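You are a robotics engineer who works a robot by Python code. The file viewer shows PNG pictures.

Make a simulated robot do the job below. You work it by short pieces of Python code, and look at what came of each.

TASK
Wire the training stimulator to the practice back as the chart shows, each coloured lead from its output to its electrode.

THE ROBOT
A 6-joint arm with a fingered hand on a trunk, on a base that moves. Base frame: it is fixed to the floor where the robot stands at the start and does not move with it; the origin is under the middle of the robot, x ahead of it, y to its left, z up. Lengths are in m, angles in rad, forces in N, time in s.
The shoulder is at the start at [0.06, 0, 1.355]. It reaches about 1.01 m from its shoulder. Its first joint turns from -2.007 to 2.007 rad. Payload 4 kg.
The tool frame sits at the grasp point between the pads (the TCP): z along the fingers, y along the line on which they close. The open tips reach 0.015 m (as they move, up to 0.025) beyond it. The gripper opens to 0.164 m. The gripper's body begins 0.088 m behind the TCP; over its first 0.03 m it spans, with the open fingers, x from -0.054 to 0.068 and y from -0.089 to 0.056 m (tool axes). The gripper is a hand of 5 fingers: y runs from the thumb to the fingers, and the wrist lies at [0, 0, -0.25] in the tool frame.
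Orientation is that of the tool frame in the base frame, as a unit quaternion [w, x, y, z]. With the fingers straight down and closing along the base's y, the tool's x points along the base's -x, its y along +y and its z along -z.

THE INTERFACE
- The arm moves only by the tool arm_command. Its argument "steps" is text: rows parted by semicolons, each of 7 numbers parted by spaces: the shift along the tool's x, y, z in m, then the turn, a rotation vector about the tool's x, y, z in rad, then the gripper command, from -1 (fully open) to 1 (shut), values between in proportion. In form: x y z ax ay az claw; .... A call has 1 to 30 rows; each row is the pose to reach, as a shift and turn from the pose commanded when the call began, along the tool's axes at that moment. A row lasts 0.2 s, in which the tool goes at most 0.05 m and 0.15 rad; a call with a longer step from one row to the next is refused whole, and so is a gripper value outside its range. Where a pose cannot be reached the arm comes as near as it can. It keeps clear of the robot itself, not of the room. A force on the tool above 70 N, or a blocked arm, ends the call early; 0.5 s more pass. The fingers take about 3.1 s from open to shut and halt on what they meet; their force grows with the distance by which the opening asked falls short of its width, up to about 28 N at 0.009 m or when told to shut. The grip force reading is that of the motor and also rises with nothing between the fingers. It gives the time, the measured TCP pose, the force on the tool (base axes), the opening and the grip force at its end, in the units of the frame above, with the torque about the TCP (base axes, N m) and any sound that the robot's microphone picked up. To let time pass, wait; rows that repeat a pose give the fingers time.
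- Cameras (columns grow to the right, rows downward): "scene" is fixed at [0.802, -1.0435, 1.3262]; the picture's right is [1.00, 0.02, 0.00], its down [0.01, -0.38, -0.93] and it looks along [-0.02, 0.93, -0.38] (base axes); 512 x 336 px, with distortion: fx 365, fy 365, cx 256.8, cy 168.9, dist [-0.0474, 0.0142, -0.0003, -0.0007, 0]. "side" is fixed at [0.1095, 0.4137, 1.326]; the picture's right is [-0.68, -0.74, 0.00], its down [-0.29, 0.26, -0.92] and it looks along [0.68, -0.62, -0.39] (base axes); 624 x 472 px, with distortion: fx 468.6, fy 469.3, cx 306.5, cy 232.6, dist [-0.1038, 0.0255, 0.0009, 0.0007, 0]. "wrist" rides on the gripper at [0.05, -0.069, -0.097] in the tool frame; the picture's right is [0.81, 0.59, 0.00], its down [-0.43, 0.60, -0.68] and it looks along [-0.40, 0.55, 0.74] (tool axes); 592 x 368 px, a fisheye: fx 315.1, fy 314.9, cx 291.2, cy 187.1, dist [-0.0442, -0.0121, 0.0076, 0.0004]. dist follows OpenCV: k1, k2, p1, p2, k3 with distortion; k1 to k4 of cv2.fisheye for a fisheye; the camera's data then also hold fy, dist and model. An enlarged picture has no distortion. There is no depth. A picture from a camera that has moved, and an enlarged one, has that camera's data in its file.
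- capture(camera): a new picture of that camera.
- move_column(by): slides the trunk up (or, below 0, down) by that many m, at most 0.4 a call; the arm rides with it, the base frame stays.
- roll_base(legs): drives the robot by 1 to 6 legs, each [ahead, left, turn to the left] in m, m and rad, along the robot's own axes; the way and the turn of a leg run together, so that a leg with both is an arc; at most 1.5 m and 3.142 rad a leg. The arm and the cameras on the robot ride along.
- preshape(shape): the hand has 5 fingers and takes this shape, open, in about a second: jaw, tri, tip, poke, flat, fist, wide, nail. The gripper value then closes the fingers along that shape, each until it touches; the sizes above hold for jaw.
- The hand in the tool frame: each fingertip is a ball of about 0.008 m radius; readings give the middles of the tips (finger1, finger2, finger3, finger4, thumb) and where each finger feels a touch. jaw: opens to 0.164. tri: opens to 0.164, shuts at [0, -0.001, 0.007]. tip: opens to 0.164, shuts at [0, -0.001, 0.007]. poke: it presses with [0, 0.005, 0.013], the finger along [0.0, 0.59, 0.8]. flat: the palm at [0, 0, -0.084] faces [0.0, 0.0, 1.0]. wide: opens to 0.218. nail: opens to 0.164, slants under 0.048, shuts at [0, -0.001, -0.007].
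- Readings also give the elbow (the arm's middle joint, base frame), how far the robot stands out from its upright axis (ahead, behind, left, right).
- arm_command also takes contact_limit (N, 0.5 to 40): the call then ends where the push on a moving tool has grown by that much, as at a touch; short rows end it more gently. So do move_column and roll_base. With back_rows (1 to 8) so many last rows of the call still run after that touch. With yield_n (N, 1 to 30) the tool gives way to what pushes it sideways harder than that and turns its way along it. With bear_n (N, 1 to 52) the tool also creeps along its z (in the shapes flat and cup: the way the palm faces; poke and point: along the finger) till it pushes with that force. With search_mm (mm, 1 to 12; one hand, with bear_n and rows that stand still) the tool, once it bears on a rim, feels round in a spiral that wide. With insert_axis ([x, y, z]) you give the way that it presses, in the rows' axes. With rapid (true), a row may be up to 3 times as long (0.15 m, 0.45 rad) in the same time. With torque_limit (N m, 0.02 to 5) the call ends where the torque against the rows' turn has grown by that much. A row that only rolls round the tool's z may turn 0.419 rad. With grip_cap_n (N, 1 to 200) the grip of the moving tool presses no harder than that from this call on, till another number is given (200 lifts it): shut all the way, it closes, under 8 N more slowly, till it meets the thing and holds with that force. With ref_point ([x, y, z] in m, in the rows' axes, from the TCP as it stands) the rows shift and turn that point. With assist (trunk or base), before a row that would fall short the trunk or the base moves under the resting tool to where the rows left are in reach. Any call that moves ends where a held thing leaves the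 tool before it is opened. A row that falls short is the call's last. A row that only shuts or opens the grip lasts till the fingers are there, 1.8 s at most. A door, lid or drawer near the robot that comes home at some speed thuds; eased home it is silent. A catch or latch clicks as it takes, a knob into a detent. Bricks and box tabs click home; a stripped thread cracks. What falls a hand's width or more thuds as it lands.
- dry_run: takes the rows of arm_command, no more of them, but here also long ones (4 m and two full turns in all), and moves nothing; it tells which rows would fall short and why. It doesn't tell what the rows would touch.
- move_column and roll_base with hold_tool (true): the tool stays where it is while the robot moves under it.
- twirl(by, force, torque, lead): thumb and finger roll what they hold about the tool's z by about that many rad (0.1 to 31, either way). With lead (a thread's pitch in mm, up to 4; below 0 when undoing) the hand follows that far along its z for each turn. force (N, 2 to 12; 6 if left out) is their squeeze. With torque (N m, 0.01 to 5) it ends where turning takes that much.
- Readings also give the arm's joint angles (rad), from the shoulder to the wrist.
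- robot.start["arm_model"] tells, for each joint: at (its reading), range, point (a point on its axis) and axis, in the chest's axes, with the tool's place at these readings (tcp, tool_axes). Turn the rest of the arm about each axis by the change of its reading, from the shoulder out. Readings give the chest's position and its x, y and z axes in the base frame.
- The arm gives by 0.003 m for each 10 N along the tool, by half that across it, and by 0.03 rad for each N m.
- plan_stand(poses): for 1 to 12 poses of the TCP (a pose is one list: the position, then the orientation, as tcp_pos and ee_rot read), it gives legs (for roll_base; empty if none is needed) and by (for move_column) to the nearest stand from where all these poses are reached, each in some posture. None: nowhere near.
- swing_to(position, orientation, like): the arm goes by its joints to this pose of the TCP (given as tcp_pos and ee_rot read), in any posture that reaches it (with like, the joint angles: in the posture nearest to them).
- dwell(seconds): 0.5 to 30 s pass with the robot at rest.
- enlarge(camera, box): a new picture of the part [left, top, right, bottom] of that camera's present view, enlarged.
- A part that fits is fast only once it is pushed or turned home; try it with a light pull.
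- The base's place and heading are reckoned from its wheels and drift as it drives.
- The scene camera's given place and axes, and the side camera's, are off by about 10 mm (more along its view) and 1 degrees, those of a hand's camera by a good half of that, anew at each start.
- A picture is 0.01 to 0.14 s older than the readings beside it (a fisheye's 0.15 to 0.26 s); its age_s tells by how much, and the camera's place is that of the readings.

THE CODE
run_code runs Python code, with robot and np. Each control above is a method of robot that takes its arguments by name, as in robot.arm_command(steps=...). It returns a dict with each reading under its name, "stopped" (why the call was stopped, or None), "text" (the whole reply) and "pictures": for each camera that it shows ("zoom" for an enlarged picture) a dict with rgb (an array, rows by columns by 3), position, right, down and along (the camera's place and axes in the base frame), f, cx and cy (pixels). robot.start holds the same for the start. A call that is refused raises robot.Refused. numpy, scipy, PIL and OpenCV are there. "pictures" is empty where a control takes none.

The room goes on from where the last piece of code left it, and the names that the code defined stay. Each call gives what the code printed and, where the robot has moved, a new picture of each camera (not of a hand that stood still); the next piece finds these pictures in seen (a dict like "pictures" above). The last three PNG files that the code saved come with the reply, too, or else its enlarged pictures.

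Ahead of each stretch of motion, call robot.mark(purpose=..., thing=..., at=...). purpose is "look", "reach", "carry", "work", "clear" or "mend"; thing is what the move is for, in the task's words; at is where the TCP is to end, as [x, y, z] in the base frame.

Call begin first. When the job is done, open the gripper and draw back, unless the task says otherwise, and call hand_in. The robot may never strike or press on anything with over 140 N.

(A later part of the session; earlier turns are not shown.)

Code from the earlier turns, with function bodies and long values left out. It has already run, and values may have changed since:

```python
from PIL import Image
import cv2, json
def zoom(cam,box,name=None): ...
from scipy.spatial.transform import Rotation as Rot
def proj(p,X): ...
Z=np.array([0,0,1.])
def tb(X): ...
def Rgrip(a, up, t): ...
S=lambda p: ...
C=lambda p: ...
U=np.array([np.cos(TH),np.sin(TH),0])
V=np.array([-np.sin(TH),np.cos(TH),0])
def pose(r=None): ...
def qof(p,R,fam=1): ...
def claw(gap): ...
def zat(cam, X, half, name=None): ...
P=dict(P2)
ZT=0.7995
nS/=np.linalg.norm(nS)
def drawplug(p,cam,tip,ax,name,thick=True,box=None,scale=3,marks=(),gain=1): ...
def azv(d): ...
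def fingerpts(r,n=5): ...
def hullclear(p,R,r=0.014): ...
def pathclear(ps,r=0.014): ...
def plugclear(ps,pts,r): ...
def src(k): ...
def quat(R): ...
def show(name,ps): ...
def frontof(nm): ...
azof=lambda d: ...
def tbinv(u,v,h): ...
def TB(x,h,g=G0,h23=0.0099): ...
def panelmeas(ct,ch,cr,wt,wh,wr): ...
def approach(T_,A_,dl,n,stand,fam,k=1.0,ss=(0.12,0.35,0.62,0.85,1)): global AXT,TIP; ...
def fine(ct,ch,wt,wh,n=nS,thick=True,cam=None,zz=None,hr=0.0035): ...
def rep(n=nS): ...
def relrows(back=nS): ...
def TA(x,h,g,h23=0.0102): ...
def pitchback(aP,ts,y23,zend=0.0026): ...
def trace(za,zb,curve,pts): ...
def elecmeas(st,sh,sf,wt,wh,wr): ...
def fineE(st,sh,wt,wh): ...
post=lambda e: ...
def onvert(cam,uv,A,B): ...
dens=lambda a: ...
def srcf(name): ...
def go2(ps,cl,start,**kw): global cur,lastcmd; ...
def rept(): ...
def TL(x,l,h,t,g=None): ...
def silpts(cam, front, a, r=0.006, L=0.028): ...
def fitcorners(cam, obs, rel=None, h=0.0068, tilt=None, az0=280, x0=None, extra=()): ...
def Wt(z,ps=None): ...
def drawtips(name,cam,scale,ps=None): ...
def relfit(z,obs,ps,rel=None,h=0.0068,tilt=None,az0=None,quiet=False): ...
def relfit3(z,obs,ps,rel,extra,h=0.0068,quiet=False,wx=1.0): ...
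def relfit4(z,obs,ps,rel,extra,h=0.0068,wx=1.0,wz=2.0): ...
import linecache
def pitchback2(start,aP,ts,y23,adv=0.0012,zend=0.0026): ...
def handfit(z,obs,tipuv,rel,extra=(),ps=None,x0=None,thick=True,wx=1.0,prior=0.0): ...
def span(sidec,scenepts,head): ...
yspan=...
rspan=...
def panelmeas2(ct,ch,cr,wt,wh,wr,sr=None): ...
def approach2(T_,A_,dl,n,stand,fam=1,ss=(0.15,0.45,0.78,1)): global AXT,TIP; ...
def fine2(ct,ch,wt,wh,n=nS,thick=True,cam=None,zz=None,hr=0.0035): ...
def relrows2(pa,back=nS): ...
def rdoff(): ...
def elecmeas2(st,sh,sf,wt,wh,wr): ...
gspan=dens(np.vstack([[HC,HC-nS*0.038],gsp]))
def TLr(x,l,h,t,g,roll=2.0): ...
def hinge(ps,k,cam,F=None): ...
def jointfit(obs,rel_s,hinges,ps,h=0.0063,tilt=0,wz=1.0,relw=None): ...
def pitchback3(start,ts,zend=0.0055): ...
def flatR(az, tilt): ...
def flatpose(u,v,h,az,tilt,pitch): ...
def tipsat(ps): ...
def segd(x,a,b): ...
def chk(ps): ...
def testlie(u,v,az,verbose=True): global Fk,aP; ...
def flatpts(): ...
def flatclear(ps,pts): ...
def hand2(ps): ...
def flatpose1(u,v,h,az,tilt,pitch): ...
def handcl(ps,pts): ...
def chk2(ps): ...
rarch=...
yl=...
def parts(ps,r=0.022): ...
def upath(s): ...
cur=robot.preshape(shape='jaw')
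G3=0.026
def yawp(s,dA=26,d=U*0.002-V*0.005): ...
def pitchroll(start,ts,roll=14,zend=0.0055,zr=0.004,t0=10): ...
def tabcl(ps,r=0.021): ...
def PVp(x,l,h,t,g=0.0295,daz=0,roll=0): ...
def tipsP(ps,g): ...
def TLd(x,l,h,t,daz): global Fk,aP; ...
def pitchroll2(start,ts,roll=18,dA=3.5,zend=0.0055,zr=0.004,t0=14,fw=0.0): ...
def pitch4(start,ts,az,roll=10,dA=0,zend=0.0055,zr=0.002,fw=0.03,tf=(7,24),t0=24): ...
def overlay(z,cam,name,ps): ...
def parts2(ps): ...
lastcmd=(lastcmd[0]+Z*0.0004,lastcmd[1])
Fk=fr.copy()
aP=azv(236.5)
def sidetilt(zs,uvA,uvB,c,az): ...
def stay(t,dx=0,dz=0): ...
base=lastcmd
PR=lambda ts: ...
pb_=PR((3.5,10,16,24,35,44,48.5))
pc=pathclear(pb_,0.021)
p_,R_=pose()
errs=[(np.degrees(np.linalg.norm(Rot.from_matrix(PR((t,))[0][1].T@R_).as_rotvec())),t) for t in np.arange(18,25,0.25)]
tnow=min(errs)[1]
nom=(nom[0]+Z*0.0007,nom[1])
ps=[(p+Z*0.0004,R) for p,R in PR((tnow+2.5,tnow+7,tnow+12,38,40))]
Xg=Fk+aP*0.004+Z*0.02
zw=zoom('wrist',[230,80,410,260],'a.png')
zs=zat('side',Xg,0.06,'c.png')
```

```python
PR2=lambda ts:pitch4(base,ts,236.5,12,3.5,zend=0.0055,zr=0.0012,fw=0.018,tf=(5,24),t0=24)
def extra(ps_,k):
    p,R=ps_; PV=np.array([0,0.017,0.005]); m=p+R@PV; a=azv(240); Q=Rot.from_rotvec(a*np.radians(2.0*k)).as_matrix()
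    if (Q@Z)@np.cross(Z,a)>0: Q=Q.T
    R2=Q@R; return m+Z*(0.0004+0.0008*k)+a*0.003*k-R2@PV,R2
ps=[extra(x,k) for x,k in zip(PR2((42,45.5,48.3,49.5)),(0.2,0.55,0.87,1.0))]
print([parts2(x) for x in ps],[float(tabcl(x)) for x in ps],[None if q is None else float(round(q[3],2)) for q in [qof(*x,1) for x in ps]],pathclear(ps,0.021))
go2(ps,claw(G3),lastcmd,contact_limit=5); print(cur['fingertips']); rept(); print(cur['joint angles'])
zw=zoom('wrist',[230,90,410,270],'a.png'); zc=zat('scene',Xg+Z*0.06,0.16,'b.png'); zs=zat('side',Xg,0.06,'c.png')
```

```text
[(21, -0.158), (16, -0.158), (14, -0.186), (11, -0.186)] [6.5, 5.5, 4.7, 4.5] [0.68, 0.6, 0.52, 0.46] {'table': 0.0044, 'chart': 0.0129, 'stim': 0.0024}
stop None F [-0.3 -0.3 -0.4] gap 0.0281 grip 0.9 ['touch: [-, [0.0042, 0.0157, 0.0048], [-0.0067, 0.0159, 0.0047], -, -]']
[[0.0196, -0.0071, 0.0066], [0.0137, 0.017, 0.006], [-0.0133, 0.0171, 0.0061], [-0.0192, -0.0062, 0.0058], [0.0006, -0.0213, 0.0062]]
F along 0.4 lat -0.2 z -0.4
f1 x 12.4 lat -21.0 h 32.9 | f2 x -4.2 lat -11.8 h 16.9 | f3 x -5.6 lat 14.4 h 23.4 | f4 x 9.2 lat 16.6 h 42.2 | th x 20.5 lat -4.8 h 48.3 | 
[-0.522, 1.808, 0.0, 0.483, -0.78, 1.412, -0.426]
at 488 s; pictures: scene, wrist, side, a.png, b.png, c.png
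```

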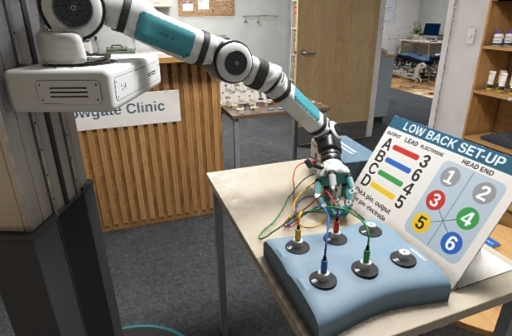

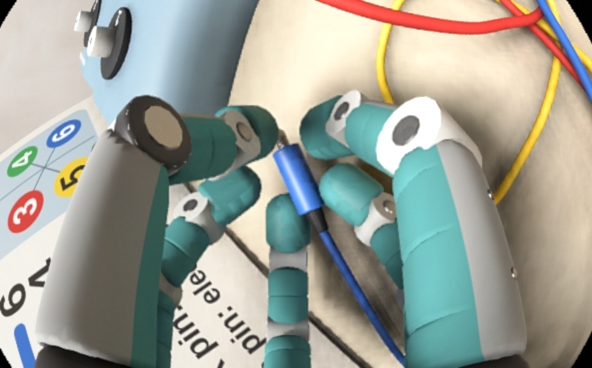

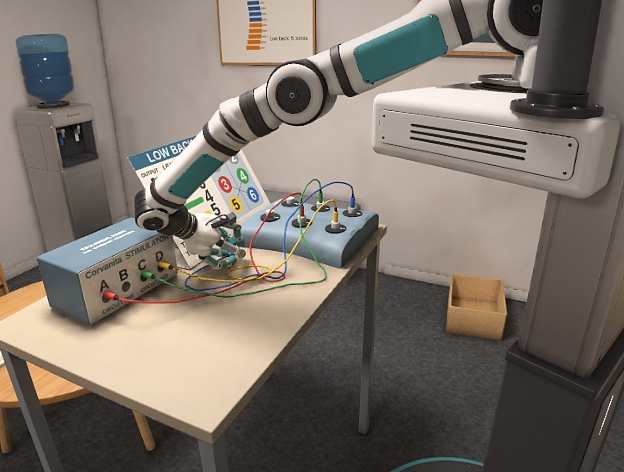

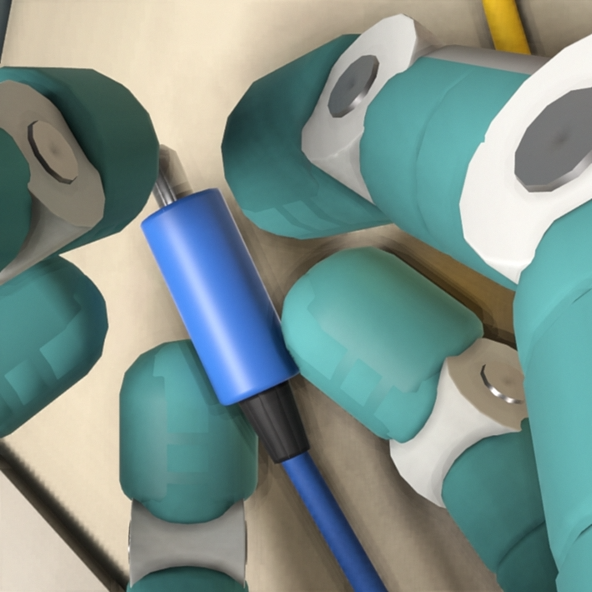

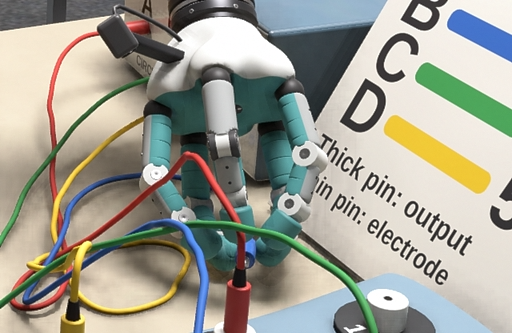

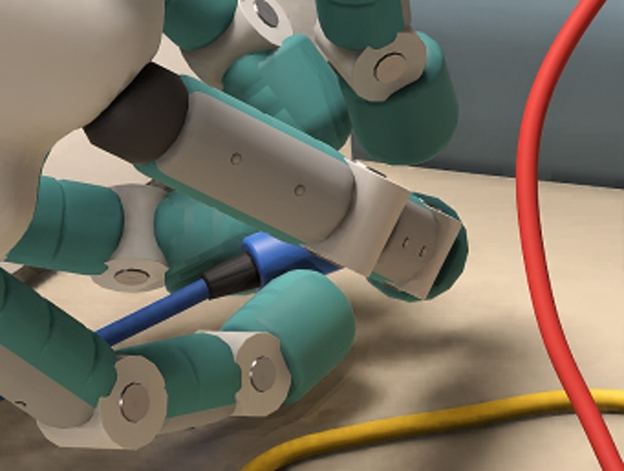

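```python
fit=handfit(zw,[(217,188),(142,224),(299,373),(223,403)],(166,147),(292,456),[(S(zs),-0.037,(206,287)),(S(zs),-0.027,(253,263))],ps=lastcmd,x0=[0,-4,16,40,0],wx=0.5)
tp,axx=fit[0],fit[1]; frt=tp-axx*0.009
for s in np.arange(0,0.0135,0.001):
    c=np.array([0,-0.0213+s,0.0066]); v=c-frt; al=v@axx; rad=np.linalg.norm(v-al*axx)
    d=np.hypot(max(al,0),rad-0.006)
    if d<0.009: print('thumb closes %.0f: along %.1f radial %.1f dist %.1f'%(s*1e3,al*1e3,rad*1e3,d*1e3))
```

```text
front [ 1.1 -2.8 18.7] t 41.4 yaw 3.3 rms 2.9 [ 7.  1.  2. -0.  3. -3. -3.  1. -7.  1. -2. -1. -2. -2. -1.  1. -0.]
TIP [ 0.0016 -0.0095  0.0246] AX [ 0.057 -0.749  0.661] world elev 7.0
   f1 behind front 3.7  lateral 18.7  above 11.9  dist 22.2
   f2 behind front 22.4  lateral 13.8  above -3.6  dist 14.3
   f3 behind front 24.0  lateral -13.1  above -3.7  dist 13.6
   f4 behind front 7.1  lateral -19.9  above 11.9  dist 23.2
   th behind front -5.6  lateral -0.9  above 21.6  dist 21.6
thumb closes 10: along -1.6 radial 14.7 dist 8.7
thumb closes 11: along -2.4 radial 14.1 dist 8.1
thumb closes 12: along -3.1 radial 13.4 dist 7.4
thumb closes 13: along -3.9 radial 12.7 dist 6.7
at 488 s; pictures: none, as the robot has not moved
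```

```python
b1=lastcmd; PVv=np.array([0,0.017,0.005]); m1=b1[0]+b1[1]@PVv
def more(k,dt=4.5,dr=1.0,d=0.014,daz=215,dz=0.0008):
    R=b1[1]@Rot.from_rotvec([np.radians(dt*k),0,0]).as_matrix()
    if R[2,2]<b1[1][2,2]: R=b1[1]@Rot.from_rotvec([-np.radians(dt*k),0,0]).as_matrix()
    a=azv(240); Q=Rot.from_rotvec(a*np.radians(dr*k)).as_matrix()
    if (Q@Z)@np.cross(Z,a)>0: Q=Q.T
    R=Q@R; return m1+azv(daz)*d*k+Z*dz*k-R@PVv,R
def fingl(ps,pts):
    H=fingerpts(0.021); X=ps[0]+H[:,:3]@ps[1].T; return round(float((np.linalg.norm(X[:,None]-pts[None],axis=2).min(1)-H[:,3]).min()-0.002)*1e3,1)
print('now',parts2(b1),tabcl(b1),fingl(b1,yl))
for dt in (3.5,5):
  for d,daz in ((0.010,215),(0.016,215),(0.016,240),(0.022,235)):
    x=more(1,dt,1.0,d,daz); q=qof(*x,1)
    print(dt,d,daz,parts2(x),float(tabcl(x)),'loop',fingl(x,yl),'ysp',plugclear([x],yspan,0.021),'red',plugclear([x],rarch,0.021),None if q is None else round(q[3],2),hullclear(*x,0.021))
```

```text
now (11, -0.186) 4.5 9.0
3.5 0.01 215 (8, -0.186) 3.8 loop 3.9 ysp [0.036] red [0.01] 0.35 {'table': 0.0037, 'stim': 0.0072}
3.5 0.016 215 (12, -0.186) 3.8 loop 1.8 ysp [0.039] red [0.004] 0.47 {'table': 0.0037, 'stim': 0.0121}
3.5 0.016 240 (7, -0.186) 3.8 loop 5.1 ysp [0.043] red [0.007] 0.38 {'table': 0.0037, 'stim': 0.0091}
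3.5 0.022 235 (11, -0.186) 3.8 loop 3.3 ysp [0.047] red [0.001] 0.48 {'table': 0.0037}
5 0.01 215 (4, -0.186) 3.3 loop 3.4 ysp [0.034] red [0.011] None {'table': 0.0033, 'stim': 0.0053}
5 0.016 215 (8, -0.186) 3.3 loop 1.1 ysp [0.037] red [0.005] 0.31 {'table': 0.0033, 'stim': 0.01}
5 0.016 240 (3, -0.186) 3.3 loop 4.5 ysp [0.042] red [0.008] None {'table': 0.0033, 'stim': 0.0066}
5 0.022 235 (7, -0.186) 3.3 loop 2.5 ysp [0.045] red [0.002] 0.34 {'table': 0.0033, 'stim': 0.0115}
at 488 s; pictures: none, as the robot has not moved
```

```python
def ori(az,t,roll):
    a=azv(az); r=np.radians(roll); return Rgrip(a,Z*np.cos(r)-np.cross(Z,a)*np.sin(r),np.radians(t))
print('check',np.degrees(np.linalg.norm(Rot.from_matrix(ori(240,49.5,14).T@b1[1]).as_rotvec())),tb(m1).round(4))
def st(k,az,t,roll,du,dv,dz):
    kt=max(0,(k-0.25)/0.75)
    R=ori(240+(az-240)*k,49.5+(t-49.5)*kt,14+(roll-14)*k); return m1+(U*du+V*dv+Z*dz)*k-R@PVv,R
for az,t,roll,du,dv,dz in ((255,55,8,0.003,-0.003,0),(260,55,5,0.004,-0.004,0),(260,56,3,0.004,-0.004,0),(265,56,0,0.004,-0.004,-0.001)):
    pp=[st(k,az,t,roll,du,dv,dz) for k in (0.25,0.5,0.75,1)]
    print(az,t,roll,[parts2(x)[0] for x in pp],[float(tabcl(x)) for x in pp],'loop',[fingl(x,yl) for x in pp],'ysp',plugclear(pp[-1:],yspan,0.021),'red',plugclear(pp,rarch,0.021),[None if q is None else float(round(q[3],2)) for q in [qof(*x,1) for x in pp]],hullclear(*pp[-1],0.021))
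```

```text
check 2.1563660644805425e-15 [ 0.8798 -0.5109  0.0201]
255 55 8 [15, 14, 15, 17] [5.0, 5.0, 4.9, 4.9] loop [8.4, 7.4, 6.4, 4.9] ysp [0.031] red [0.015, 0.014, 0.013, 0.012] [0.56, 0.56, 0.58, 0.59] {'table': 0.0049, 'chart': 0.0126, 'stim': 0.0122}
260 55 5 [16, 17, 19, 22] [5.3, 5.5, 5.8, 6.0] loop [8.3, 7.4, 6.2, 5.0] ysp [0.032] red [0.014, 0.012, 0.011, 0.01] [0.58, 0.61, 0.65, 0.69] {'table': 0.006, 'chart': 0.014}
260 56 3 [15, 15, 15, 17] [5.5, 5.8, 6.1, 6.4] loop [8.4, 7.5, 6.4, 5.3] ysp [0.032] red [0.014, 0.013, 0.012, 0.012] [0.57, 0.57, 0.58, 0.6] {'table': 0.0064, 'chart': 0.0128, 'stim': 0.0135}
265 56 0 [17, 17, 19, 23] [5.5, 5.9, 6.2, 6.6] loop [7.9, 6.8, 5.5, 4.8] ysp [0.032] red [0.014, 0.012, 0.011, 0.01] [0.59, 0.62, 0.65, 0.69] {'table': 0.0065, 'chart': 0.0149}
at 488 s; pictures: none, as the robot has not moved
```

```python
ps=[st(k,260,55.5,4,0.004,-0.004,-0.0008) for k in (0.1,0.3,0.55,0.78,0.93,1.0)]
robot.mark(purpose='reach',thing='blue lead, thick plug: lean back for the grip',at=ps[-1][0].tolist())
go2(ps,claw(G3),lastcmd,contact_limit=5); print(cur['fingertips']); print(cur['joint angles'])
Xg=lastcmd[0]+lastcmd[1]@np.array([0,0.008,0.008])
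zw=zoom('wrist',[230,90,410,270],'a.png'); zc=zat('scene',Xg,0.05,'b.png'); zs=zat('side',Xg,0.06,'c.png')
```

```text
stop None F [0.2 0.5 0.1] gap 0.0281 grip 1.2 ['touch: [-, [0.0056, 0.0156, 0.0054], [-0.0069, 0.016, 0.0052], -, -]']
[[0.0196, -0.0071, 0.0066], [0.0137, 0.017, 0.006], [-0.0133, 0.0171, 0.0061], [-0.0192, -0.0062, 0.0058], [0.0006, -0.0213, 0.0062]]
[-0.548, 1.761, 0.0, 0.637, -0.953, 1.316, -0.644]
at 490 s; pictures: scene, wrist, side, a.png, b.png, c.png
```

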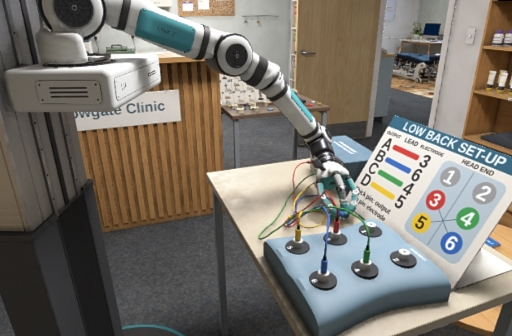

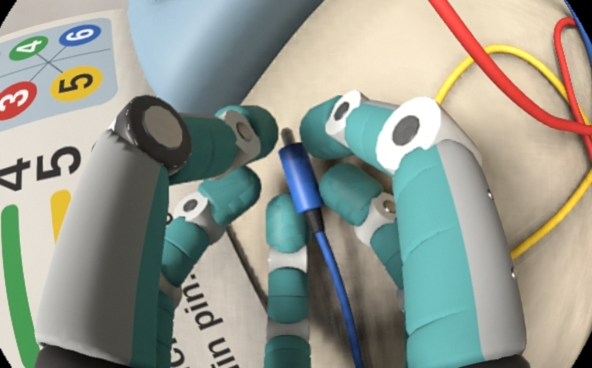

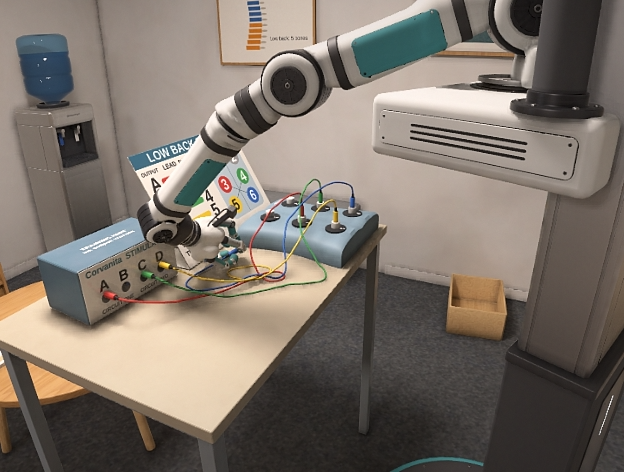

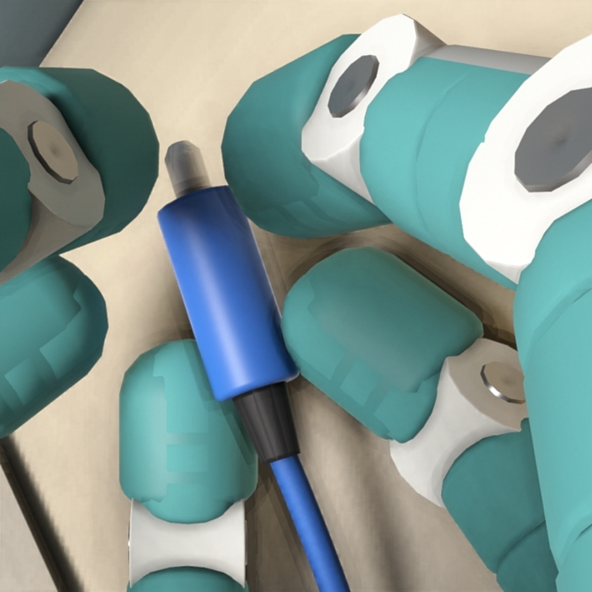

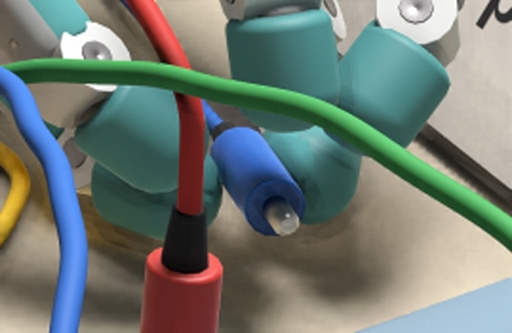

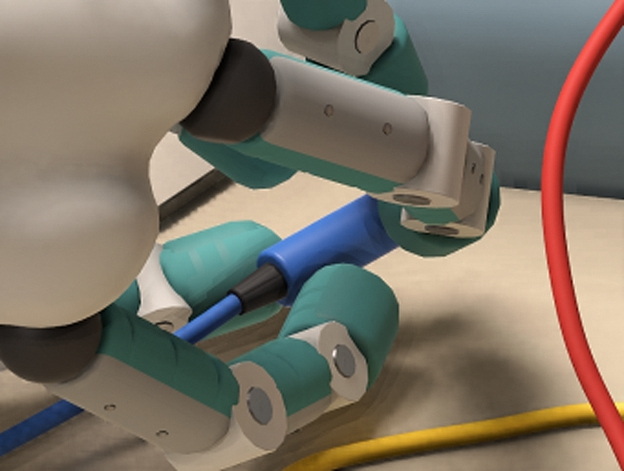

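```python
rdoff()
fit=handfit(zw,[(228,185),(159,214),(298,373),(215,398)],(180,143),(285,457),[(S(zs),-0.037,(238,302)),(S(zs),-0.027,(272,278)),(C(zc),0.009,(288,224)),(C(zc),0.0,(276,208))],ps=lastcmd,x0=[0,-4,18,45,0],wx=0.4)
fit=handfit(zw,[(228,185),(159,214),(298,373),(215,398)],(180,143),(285,457),[],ps=lastcmd,x0=[0,-4,18,45,0])
print(sidetilt(zs,(262,256),(368,197),fit[2],azof(fit[3]))[0])
```

```text
reading-cmd [-0.0003 -0.      0.0001] cam-cmd [ 0.0004 -0.0002 -0.0008]
front [ 1.9 -0.9 21.3] t 46.0 yaw 6.3 rms 2.9 [ 9.  3. -3.  2.  1. -3.  1. -0. -3.  0. -4. -3. -2. -1.  0. -1.  2. -2.  2. -3. -0.]
TIP [ 0.0029 -0.0071  0.0277] AX [ 0.11  -0.69   0.716] world elev 8.9
   f1 behind front 4.3  lateral 18.1  above 14.6  dist 23.4
   f2 behind front 22.0  lateral 14.2  above -2.3  dist 14.5
   f3 behind front 25.0  lateral -12.5  above -2.5  dist 12.8
   f4 behind front 9.7  lateral -20.1  above 14.5  dist 24.9
   th behind front -3.1  lateral -1.7  above 25.1  dist 25.2
front [ 2.4 -1.8 20.1] t 48.4 yaw 5.3 rms 3.2 [ 9.  2. -4.  1.  2. -2.  1.  1. -4. -0. -3. -1.  0.]
TIP [ 0.0032 -0.0077  0.0268] AX [ 0.092 -0.662  0.744] world elev 6.7
   f1 behind front 4.9  lateral 17.7  above 13.0  dist 22.0
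   f2 behind front 21.9  lateral 13.3  above -4.6  dist 14.2
   f3 behind front 24.3  lateral -13.5  above -4.8  dist 14.3
   f4 behind front 9.7  lateral -20.7  above 12.8  dist 24.4
   th behind front -2.4  lateral -2.0  above 23.9  dist 23.9
-5.989159352776813
at 490 s; pictures: none, as the robot has not moved
```

```python
p_,R_=lastcmd
robot.mark(purpose='carry',thing='blue lead, thick pin to output B',at=list(map(float,P['holeB']-nS*0.03)))
hs=(0.0,0.0,0.0005,0.0015,0.004,0.009,0.015,0.02,0.024); gs=(0.0225,0.019,0.015,0.011,0.007,0.003,0,0,0)
go2([(p_+Z*h,R_) for h in hs],[claw(g) for g in gs],lastcmd,grip_cap_n=6); print(cur['fingertips'])
Xm=lastcmd[0]+lastcmd[1]@np.array([0,0,0.012])
zw=zoom('wrist',[230,90,410,270],'a.png'); zc=zat('scene',Xm,0.05,'b.png'); zs=zat('side',Xm,0.05,'c.png')
```

```text
stop None F [ 0.3 -0.3 -0.2] gap 0.0244 grip 6.3 ['touch: [-, [0.0065, 0.0086, 0.0022], [-0.0076, 0.0105, 0.0026], -, -]']
[[0.0128, -0.0031, 0.0026], [0.0103, 0.0108, 0.0035], [-0.0104, 0.0107, 0.0042], [-0.0125, -0.0043, 0.0025], [0.0001, -0.0154, 0.0038]]
at 508 s; pictures: scene, wrist, side, a.png, b.png, c.png
```

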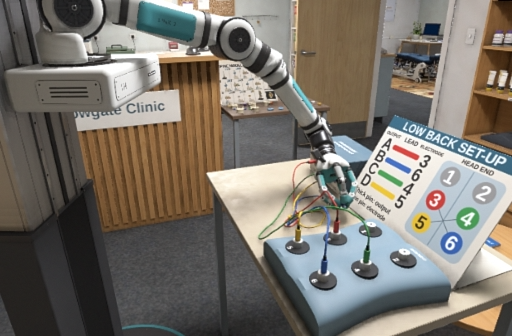

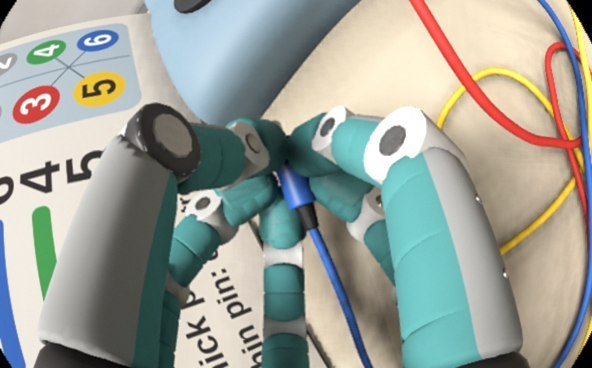

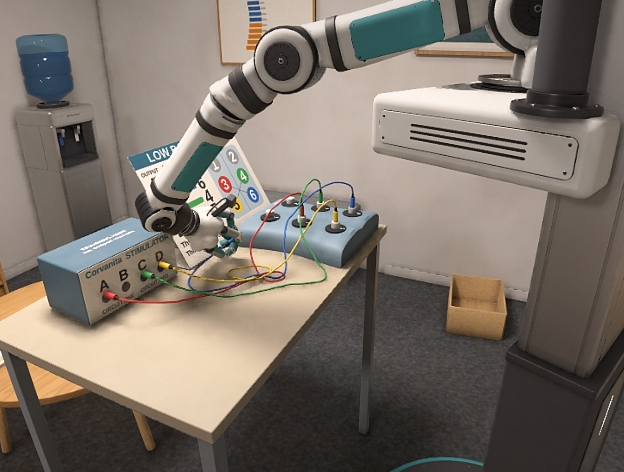

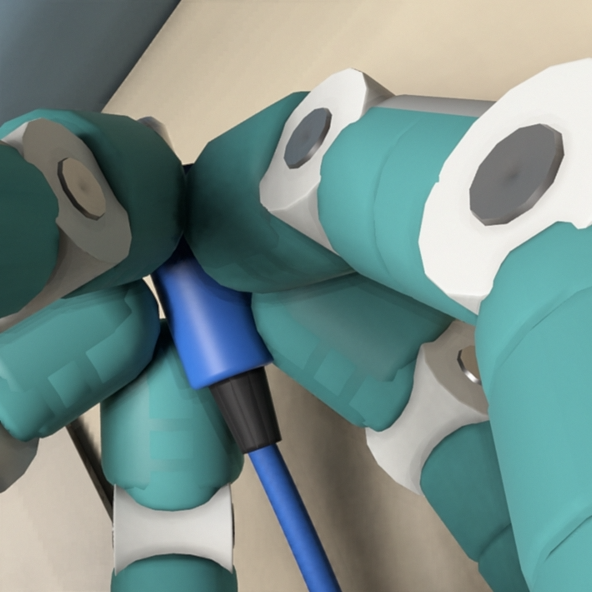

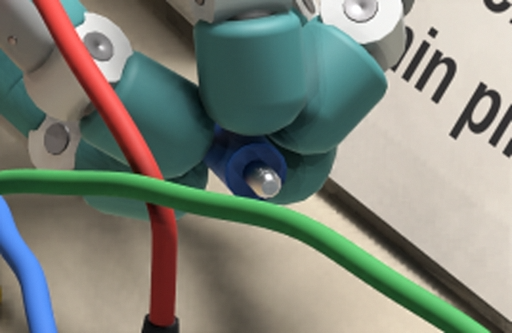

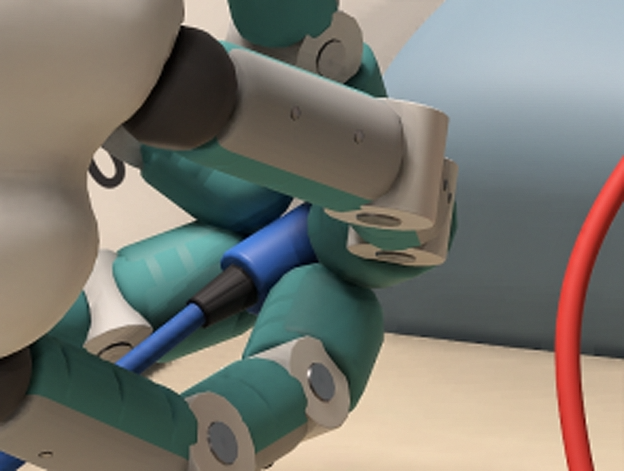

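```python
rdoff()
fit=handfit(zw,[None,None,(272,360),(191,387)],(146,120),(262,446),[(S(zs),-0.037,(197,313)),(S(zs),-0.027,(240,277)),(C(zc),0.009,(269,184)),(C(zc),0.0,(258,170))],ps=lastcmd,x0=[0,-6,18,48,0],wx=0.5)
print(sidetilt(zs,(222,257),(306,203),fit[2],azof(fit[3]))[0])
drawplug(zw,fit[4],fit[2]+fit[3]*0.009,fit[3],'a.png',thick=True,scale=1.5); drawtips('a.png',fit[4],1.5,lastcmd)
print(cur['text'])
```

```text
reading-cmd [0.0001 0.0007 0.0013] cam-cmd [-0.0009  0.0009  0.0002]
front [ 2.6 -8.3 16.9] t 42.8 yaw 7.1 rms 2.2 [ 5. -1. -0.  1.  0. -2. -3. -0. -3. -1. -2.  2.  3. -1.  2. -0. -0.]
TIP [ 0.0037 -0.0149  0.0229] AX [ 0.123 -0.729  0.674] world elev 12.1
   f1 behind front 12.2  lateral 11.7  above 6.9  dist 13.7
   f2 behind front 22.0  lateral 10.4  above -3.2  dist 10.9
   f3 behind front 24.0  lateral -10.1  above -3.6  dist 10.8
   f4 behind front 14.5  lateral -13.3  above 7.8  dist 15.6
   th behind front 4.0  lateral -2.0  above 14.4  dist 14.6
-12.375688238746587
time: 507.4
tcp_pos: [1.011, -0.159, 0.8609]
ee_rot: [0.075, -0.069, 0.882, -0.461]
ft_force: [0.3, -0.3, -0.2]
wrist_torque: [0.0, 0.0, -0.02]
finger_gap: 0.0244
grip_force: 6.3
shape: jaw
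fingertips: [[0.0128, -0.0031, 0.0026], [0.0103, 0.0108, 0.0035], [-0.0104, 0.0107, 0.0042], [-0.0125, -0.0043, 0.0025], [0.0001, -0.0154, 0.0038]]
touch: [-, [0.0065, 0.0086, 0.0022], [-0.0076, 0.0105, 0.0026], -, -]
joint angles: [-0.55, 1.656, 0.0, 0.778, -0.96, 1.295, -0.613]
elbow: [0.7073, -0.1109, 1.2864]
joints allow a turn about the tool's z of: [3.491, -2.269]
trunk travel left (down, up): [-0.883, 0.107]
robot x, y, heading: [0.3492, -0.2908, -0.01]
stands out: [0.711, 0.328, 0.397, 0.308]
chest position: [0.3524, -0.2895, 1.3539]
chest axes: [[1.0, -0.0073, -0.002], [0.0073, 1.0, -0.0021], [0.002, 0.0021, 1.0]]
at 508 s; pictures: a.png
```

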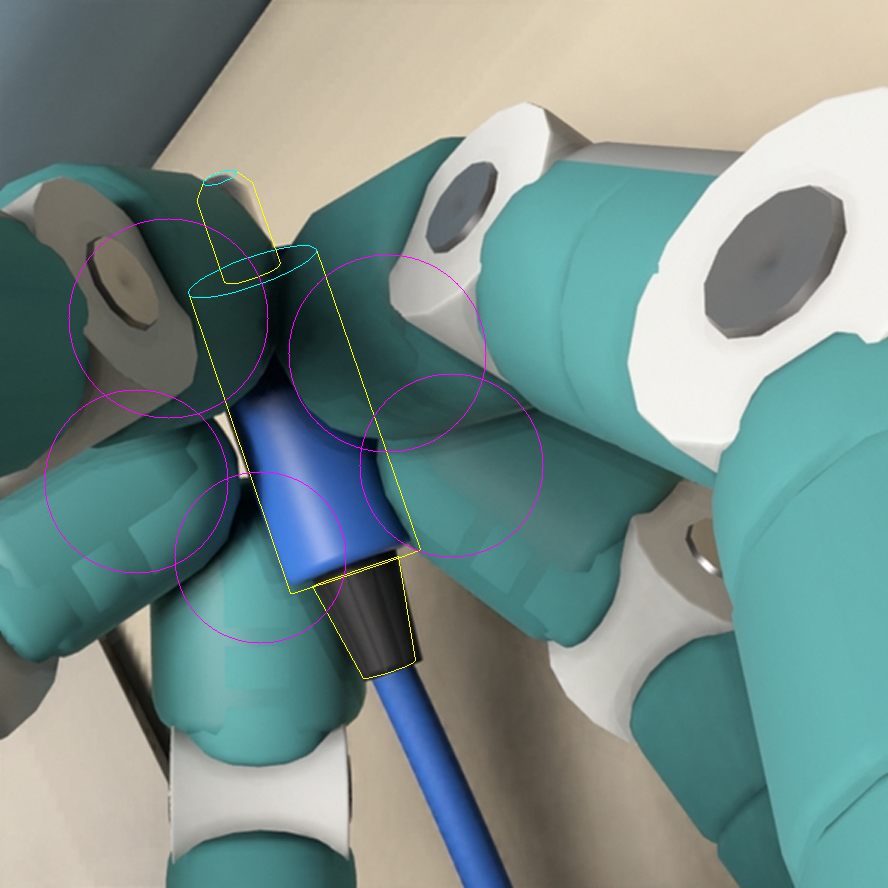

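```python
for n in ['plugpose','xpath','panelmeas2','approach2','fine2','rep','relrows2','show']: print(srcf(n))
hit=[k for k in range(1,430) if 'code%d'%k in linecache.cache and ('panelmeas2(' in src(k) or 'relrows2(' in src(k))]; print(hit)
```

```text
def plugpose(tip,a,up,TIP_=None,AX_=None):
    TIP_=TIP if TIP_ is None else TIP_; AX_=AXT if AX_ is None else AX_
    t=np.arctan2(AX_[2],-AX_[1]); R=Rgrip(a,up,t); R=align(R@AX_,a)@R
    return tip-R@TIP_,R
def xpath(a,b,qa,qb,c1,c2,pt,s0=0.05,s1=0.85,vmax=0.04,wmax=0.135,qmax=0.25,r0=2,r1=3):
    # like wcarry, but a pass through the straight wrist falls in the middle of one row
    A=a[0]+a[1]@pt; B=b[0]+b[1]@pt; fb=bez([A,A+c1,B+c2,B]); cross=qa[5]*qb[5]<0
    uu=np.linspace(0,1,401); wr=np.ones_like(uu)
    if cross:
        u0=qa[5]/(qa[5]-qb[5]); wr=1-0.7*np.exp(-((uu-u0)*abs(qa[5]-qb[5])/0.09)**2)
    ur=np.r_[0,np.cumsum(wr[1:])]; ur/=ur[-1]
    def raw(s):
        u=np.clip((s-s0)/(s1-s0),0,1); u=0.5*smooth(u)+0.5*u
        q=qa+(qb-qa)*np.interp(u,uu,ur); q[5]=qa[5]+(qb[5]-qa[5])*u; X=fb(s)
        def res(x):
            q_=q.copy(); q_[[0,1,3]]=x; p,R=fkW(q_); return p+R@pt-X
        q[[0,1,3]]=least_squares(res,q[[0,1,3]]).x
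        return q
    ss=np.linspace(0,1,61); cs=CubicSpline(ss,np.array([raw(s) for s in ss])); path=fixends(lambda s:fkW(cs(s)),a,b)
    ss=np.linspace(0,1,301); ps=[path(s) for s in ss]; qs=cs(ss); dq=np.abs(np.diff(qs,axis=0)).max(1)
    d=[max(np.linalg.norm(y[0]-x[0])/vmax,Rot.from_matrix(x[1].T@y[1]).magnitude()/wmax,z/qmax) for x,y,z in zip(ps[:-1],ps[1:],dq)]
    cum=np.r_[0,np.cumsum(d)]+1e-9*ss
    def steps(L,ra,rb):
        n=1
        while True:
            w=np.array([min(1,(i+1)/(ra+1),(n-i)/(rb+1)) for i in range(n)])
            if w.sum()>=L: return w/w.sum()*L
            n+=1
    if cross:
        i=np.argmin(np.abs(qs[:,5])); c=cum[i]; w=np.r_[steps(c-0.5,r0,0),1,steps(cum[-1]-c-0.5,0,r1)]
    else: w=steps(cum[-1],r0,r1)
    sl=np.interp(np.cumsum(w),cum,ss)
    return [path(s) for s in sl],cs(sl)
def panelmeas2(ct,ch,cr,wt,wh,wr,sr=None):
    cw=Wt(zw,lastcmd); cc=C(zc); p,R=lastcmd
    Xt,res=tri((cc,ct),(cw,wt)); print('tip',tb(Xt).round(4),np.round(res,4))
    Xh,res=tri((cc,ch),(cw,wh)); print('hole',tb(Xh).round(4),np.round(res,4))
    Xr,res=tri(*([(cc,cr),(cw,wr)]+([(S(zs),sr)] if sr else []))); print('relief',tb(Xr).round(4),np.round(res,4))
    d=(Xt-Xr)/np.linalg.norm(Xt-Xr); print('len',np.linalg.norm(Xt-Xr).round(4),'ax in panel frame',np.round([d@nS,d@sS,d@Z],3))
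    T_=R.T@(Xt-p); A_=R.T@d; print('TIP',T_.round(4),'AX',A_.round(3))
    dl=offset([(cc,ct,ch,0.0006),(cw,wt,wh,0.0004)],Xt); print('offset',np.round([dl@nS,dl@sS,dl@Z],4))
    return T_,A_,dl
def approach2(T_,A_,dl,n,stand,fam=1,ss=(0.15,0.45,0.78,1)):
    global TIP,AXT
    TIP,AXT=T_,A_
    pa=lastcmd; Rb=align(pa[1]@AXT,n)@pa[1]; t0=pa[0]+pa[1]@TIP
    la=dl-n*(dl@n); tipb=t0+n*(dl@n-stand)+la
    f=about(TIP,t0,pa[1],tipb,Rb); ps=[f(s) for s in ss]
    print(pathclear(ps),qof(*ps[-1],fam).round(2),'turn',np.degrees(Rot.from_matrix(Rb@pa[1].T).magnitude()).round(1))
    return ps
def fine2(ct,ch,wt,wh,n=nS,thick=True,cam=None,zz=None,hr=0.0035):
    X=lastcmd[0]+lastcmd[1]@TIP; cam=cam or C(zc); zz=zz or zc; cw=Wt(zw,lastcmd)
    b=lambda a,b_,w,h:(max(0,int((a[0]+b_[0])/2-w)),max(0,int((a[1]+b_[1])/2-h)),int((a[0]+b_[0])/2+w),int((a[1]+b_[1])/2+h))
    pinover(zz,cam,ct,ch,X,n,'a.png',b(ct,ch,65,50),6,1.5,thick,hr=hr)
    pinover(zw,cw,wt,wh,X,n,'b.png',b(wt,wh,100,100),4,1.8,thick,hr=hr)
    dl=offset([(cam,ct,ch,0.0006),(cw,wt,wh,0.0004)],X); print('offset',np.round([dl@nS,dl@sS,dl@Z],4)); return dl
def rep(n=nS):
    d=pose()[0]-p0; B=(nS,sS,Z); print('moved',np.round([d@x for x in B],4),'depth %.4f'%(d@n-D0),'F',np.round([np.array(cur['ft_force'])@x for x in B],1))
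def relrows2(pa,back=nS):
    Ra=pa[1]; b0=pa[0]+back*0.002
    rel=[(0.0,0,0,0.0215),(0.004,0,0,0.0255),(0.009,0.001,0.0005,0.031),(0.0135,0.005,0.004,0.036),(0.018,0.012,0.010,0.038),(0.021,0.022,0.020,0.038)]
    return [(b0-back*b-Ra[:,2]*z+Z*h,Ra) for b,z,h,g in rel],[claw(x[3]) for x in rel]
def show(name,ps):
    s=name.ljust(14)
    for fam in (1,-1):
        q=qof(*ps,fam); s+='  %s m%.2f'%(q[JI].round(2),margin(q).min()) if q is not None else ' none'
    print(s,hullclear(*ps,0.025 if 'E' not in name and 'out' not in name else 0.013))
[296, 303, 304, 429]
at 508 s; pictures: none, as the robot has not moved
```

```python
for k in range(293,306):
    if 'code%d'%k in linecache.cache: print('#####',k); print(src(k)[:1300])
Xa=tbinv(0.87,-0.32,0.04); za=zat('side',Xa,0.22,'a.png'); zb=zat('scene',Xa,0.22,'b.png')
im=np.array(Image.open('a.png'))
for pts,col in((rspan,(255,0,255)),(gspan,(0,255,255)),(yspan,(255,255,255))):
    for uv in proj(S(za),pts[::3]): cv2.circle(im,(int(uv[0]),int(uv[1])),1,col,-1)
Image.fromarray(im).save('a.png')
```

```text
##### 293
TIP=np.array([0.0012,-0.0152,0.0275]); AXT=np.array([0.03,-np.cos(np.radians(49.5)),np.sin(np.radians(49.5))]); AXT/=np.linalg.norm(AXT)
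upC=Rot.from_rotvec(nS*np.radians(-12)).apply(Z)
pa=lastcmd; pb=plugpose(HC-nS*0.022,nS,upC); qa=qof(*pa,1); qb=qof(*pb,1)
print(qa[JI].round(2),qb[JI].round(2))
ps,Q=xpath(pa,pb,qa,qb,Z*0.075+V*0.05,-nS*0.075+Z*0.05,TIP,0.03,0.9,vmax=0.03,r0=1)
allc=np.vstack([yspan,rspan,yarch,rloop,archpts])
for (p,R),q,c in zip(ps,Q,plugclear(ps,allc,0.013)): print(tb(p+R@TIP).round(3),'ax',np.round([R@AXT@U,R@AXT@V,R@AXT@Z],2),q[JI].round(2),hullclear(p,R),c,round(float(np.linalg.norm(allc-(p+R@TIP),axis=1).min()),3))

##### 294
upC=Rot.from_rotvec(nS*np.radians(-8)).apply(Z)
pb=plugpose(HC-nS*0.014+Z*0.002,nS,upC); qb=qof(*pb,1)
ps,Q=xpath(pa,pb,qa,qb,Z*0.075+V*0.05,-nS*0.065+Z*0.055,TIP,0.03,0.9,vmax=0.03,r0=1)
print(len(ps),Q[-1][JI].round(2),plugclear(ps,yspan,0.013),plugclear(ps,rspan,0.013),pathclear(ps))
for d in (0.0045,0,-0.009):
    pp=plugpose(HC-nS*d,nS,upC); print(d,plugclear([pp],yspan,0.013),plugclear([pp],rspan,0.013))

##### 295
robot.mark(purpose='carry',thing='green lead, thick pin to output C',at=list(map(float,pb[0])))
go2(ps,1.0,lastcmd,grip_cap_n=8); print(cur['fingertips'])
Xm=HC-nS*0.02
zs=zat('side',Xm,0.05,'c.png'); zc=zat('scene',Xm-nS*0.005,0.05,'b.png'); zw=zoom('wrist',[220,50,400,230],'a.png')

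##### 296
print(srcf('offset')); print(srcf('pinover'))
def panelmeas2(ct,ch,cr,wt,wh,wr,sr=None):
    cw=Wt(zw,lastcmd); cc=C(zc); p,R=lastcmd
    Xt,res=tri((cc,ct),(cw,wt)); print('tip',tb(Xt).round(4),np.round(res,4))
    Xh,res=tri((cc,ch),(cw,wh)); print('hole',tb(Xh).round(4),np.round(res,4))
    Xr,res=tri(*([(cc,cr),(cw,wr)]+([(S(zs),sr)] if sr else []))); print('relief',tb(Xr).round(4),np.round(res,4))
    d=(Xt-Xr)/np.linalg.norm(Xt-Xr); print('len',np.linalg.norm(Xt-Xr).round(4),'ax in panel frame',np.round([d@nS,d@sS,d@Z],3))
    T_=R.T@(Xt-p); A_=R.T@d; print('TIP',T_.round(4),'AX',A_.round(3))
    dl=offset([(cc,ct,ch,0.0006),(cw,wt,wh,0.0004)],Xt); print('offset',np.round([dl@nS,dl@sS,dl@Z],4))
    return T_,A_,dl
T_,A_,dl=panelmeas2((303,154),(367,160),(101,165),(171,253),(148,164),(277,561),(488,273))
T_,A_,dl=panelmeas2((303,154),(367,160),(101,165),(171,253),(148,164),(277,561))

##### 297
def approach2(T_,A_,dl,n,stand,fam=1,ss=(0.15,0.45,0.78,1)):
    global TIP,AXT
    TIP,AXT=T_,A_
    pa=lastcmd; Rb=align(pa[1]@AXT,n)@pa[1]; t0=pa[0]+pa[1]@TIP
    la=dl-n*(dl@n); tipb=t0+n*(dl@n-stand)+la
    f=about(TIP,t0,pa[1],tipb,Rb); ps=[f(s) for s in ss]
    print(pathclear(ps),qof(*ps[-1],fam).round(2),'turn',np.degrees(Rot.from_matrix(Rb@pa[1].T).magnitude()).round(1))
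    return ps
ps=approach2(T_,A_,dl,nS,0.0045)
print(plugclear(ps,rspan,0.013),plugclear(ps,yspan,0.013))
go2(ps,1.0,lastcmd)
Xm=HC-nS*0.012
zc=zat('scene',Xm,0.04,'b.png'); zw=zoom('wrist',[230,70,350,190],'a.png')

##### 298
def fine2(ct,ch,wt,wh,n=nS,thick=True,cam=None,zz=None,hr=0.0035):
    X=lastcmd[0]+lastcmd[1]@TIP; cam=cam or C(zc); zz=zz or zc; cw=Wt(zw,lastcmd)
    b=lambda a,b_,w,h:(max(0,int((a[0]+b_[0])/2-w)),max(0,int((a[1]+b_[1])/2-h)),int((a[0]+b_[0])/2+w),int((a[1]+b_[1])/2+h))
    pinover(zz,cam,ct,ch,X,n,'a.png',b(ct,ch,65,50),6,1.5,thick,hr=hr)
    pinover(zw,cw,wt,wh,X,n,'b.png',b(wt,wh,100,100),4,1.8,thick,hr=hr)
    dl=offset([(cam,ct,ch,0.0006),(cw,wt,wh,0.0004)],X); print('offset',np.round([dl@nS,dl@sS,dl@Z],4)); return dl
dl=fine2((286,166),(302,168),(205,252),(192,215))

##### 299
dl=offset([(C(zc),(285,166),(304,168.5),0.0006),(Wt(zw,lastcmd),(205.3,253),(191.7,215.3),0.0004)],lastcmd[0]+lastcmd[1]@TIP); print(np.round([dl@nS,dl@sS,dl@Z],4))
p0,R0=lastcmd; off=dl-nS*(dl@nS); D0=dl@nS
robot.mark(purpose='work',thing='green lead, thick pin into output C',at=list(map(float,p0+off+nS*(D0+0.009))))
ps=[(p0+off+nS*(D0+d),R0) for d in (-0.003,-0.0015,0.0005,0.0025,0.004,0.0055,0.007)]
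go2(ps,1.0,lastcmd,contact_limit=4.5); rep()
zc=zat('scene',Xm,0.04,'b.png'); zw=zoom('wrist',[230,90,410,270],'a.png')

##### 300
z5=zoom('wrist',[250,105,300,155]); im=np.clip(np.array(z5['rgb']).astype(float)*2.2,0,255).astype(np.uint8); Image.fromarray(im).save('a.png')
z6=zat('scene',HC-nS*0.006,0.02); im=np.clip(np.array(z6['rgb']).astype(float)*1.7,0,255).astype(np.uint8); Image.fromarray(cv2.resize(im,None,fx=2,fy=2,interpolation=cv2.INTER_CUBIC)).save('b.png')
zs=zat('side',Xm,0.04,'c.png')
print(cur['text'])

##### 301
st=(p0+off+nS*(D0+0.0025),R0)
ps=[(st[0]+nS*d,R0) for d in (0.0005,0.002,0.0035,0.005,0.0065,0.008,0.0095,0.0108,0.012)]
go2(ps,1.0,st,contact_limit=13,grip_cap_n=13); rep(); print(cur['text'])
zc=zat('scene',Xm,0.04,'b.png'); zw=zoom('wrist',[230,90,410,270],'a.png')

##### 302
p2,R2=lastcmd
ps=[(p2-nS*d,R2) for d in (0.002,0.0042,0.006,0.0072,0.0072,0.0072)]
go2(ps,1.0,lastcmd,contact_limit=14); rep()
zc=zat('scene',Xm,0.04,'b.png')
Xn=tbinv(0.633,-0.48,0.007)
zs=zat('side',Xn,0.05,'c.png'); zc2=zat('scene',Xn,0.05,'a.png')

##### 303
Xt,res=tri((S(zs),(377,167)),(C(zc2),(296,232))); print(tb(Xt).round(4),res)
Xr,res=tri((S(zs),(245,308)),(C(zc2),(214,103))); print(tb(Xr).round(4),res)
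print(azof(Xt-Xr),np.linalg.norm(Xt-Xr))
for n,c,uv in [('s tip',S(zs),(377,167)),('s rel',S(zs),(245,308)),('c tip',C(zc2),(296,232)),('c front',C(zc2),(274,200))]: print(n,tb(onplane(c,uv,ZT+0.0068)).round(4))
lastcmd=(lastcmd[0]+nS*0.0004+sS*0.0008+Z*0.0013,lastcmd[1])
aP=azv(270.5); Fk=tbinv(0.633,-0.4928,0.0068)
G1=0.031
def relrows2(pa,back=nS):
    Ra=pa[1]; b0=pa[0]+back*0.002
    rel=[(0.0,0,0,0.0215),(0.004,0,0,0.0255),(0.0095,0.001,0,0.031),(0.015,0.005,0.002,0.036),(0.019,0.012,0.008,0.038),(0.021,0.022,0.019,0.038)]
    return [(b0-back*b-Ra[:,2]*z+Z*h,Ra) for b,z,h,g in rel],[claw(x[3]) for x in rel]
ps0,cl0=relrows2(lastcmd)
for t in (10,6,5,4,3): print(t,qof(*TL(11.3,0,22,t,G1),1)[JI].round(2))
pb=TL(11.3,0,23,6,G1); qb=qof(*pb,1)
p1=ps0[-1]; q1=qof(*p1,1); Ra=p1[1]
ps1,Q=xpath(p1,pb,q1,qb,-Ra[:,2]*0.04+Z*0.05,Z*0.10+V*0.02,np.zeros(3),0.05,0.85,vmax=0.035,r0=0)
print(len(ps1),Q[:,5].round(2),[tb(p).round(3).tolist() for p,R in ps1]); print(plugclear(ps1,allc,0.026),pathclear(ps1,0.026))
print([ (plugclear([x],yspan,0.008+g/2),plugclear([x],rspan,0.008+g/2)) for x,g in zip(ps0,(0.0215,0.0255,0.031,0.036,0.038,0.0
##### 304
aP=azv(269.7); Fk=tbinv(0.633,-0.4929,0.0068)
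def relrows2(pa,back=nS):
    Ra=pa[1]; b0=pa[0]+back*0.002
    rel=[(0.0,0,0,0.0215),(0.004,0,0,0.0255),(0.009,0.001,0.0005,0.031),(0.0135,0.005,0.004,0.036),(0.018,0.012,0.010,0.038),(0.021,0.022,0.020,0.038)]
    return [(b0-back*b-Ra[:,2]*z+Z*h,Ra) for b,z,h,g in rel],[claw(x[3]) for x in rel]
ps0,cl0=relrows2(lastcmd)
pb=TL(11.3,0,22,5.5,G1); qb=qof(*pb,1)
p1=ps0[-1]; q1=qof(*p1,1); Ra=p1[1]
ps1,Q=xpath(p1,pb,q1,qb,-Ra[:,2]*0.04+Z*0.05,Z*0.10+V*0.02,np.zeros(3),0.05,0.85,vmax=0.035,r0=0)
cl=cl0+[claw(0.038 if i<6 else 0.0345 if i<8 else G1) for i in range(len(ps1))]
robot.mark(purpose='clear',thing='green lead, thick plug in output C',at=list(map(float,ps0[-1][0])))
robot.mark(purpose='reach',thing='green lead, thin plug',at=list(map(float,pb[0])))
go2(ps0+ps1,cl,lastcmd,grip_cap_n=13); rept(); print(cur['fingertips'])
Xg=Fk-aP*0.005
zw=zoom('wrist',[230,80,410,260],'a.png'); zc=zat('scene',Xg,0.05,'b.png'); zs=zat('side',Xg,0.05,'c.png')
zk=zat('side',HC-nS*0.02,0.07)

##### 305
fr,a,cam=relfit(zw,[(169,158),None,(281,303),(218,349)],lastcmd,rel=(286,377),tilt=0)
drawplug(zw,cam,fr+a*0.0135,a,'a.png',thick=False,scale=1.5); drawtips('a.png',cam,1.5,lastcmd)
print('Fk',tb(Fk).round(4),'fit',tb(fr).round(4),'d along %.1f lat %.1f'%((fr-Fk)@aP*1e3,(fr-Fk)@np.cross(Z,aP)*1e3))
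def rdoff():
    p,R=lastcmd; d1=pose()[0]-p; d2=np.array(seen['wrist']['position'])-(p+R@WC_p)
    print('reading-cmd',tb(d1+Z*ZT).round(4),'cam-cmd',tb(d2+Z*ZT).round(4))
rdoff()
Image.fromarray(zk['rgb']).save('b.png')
at 510 s; pictures: b.png, a.png
```

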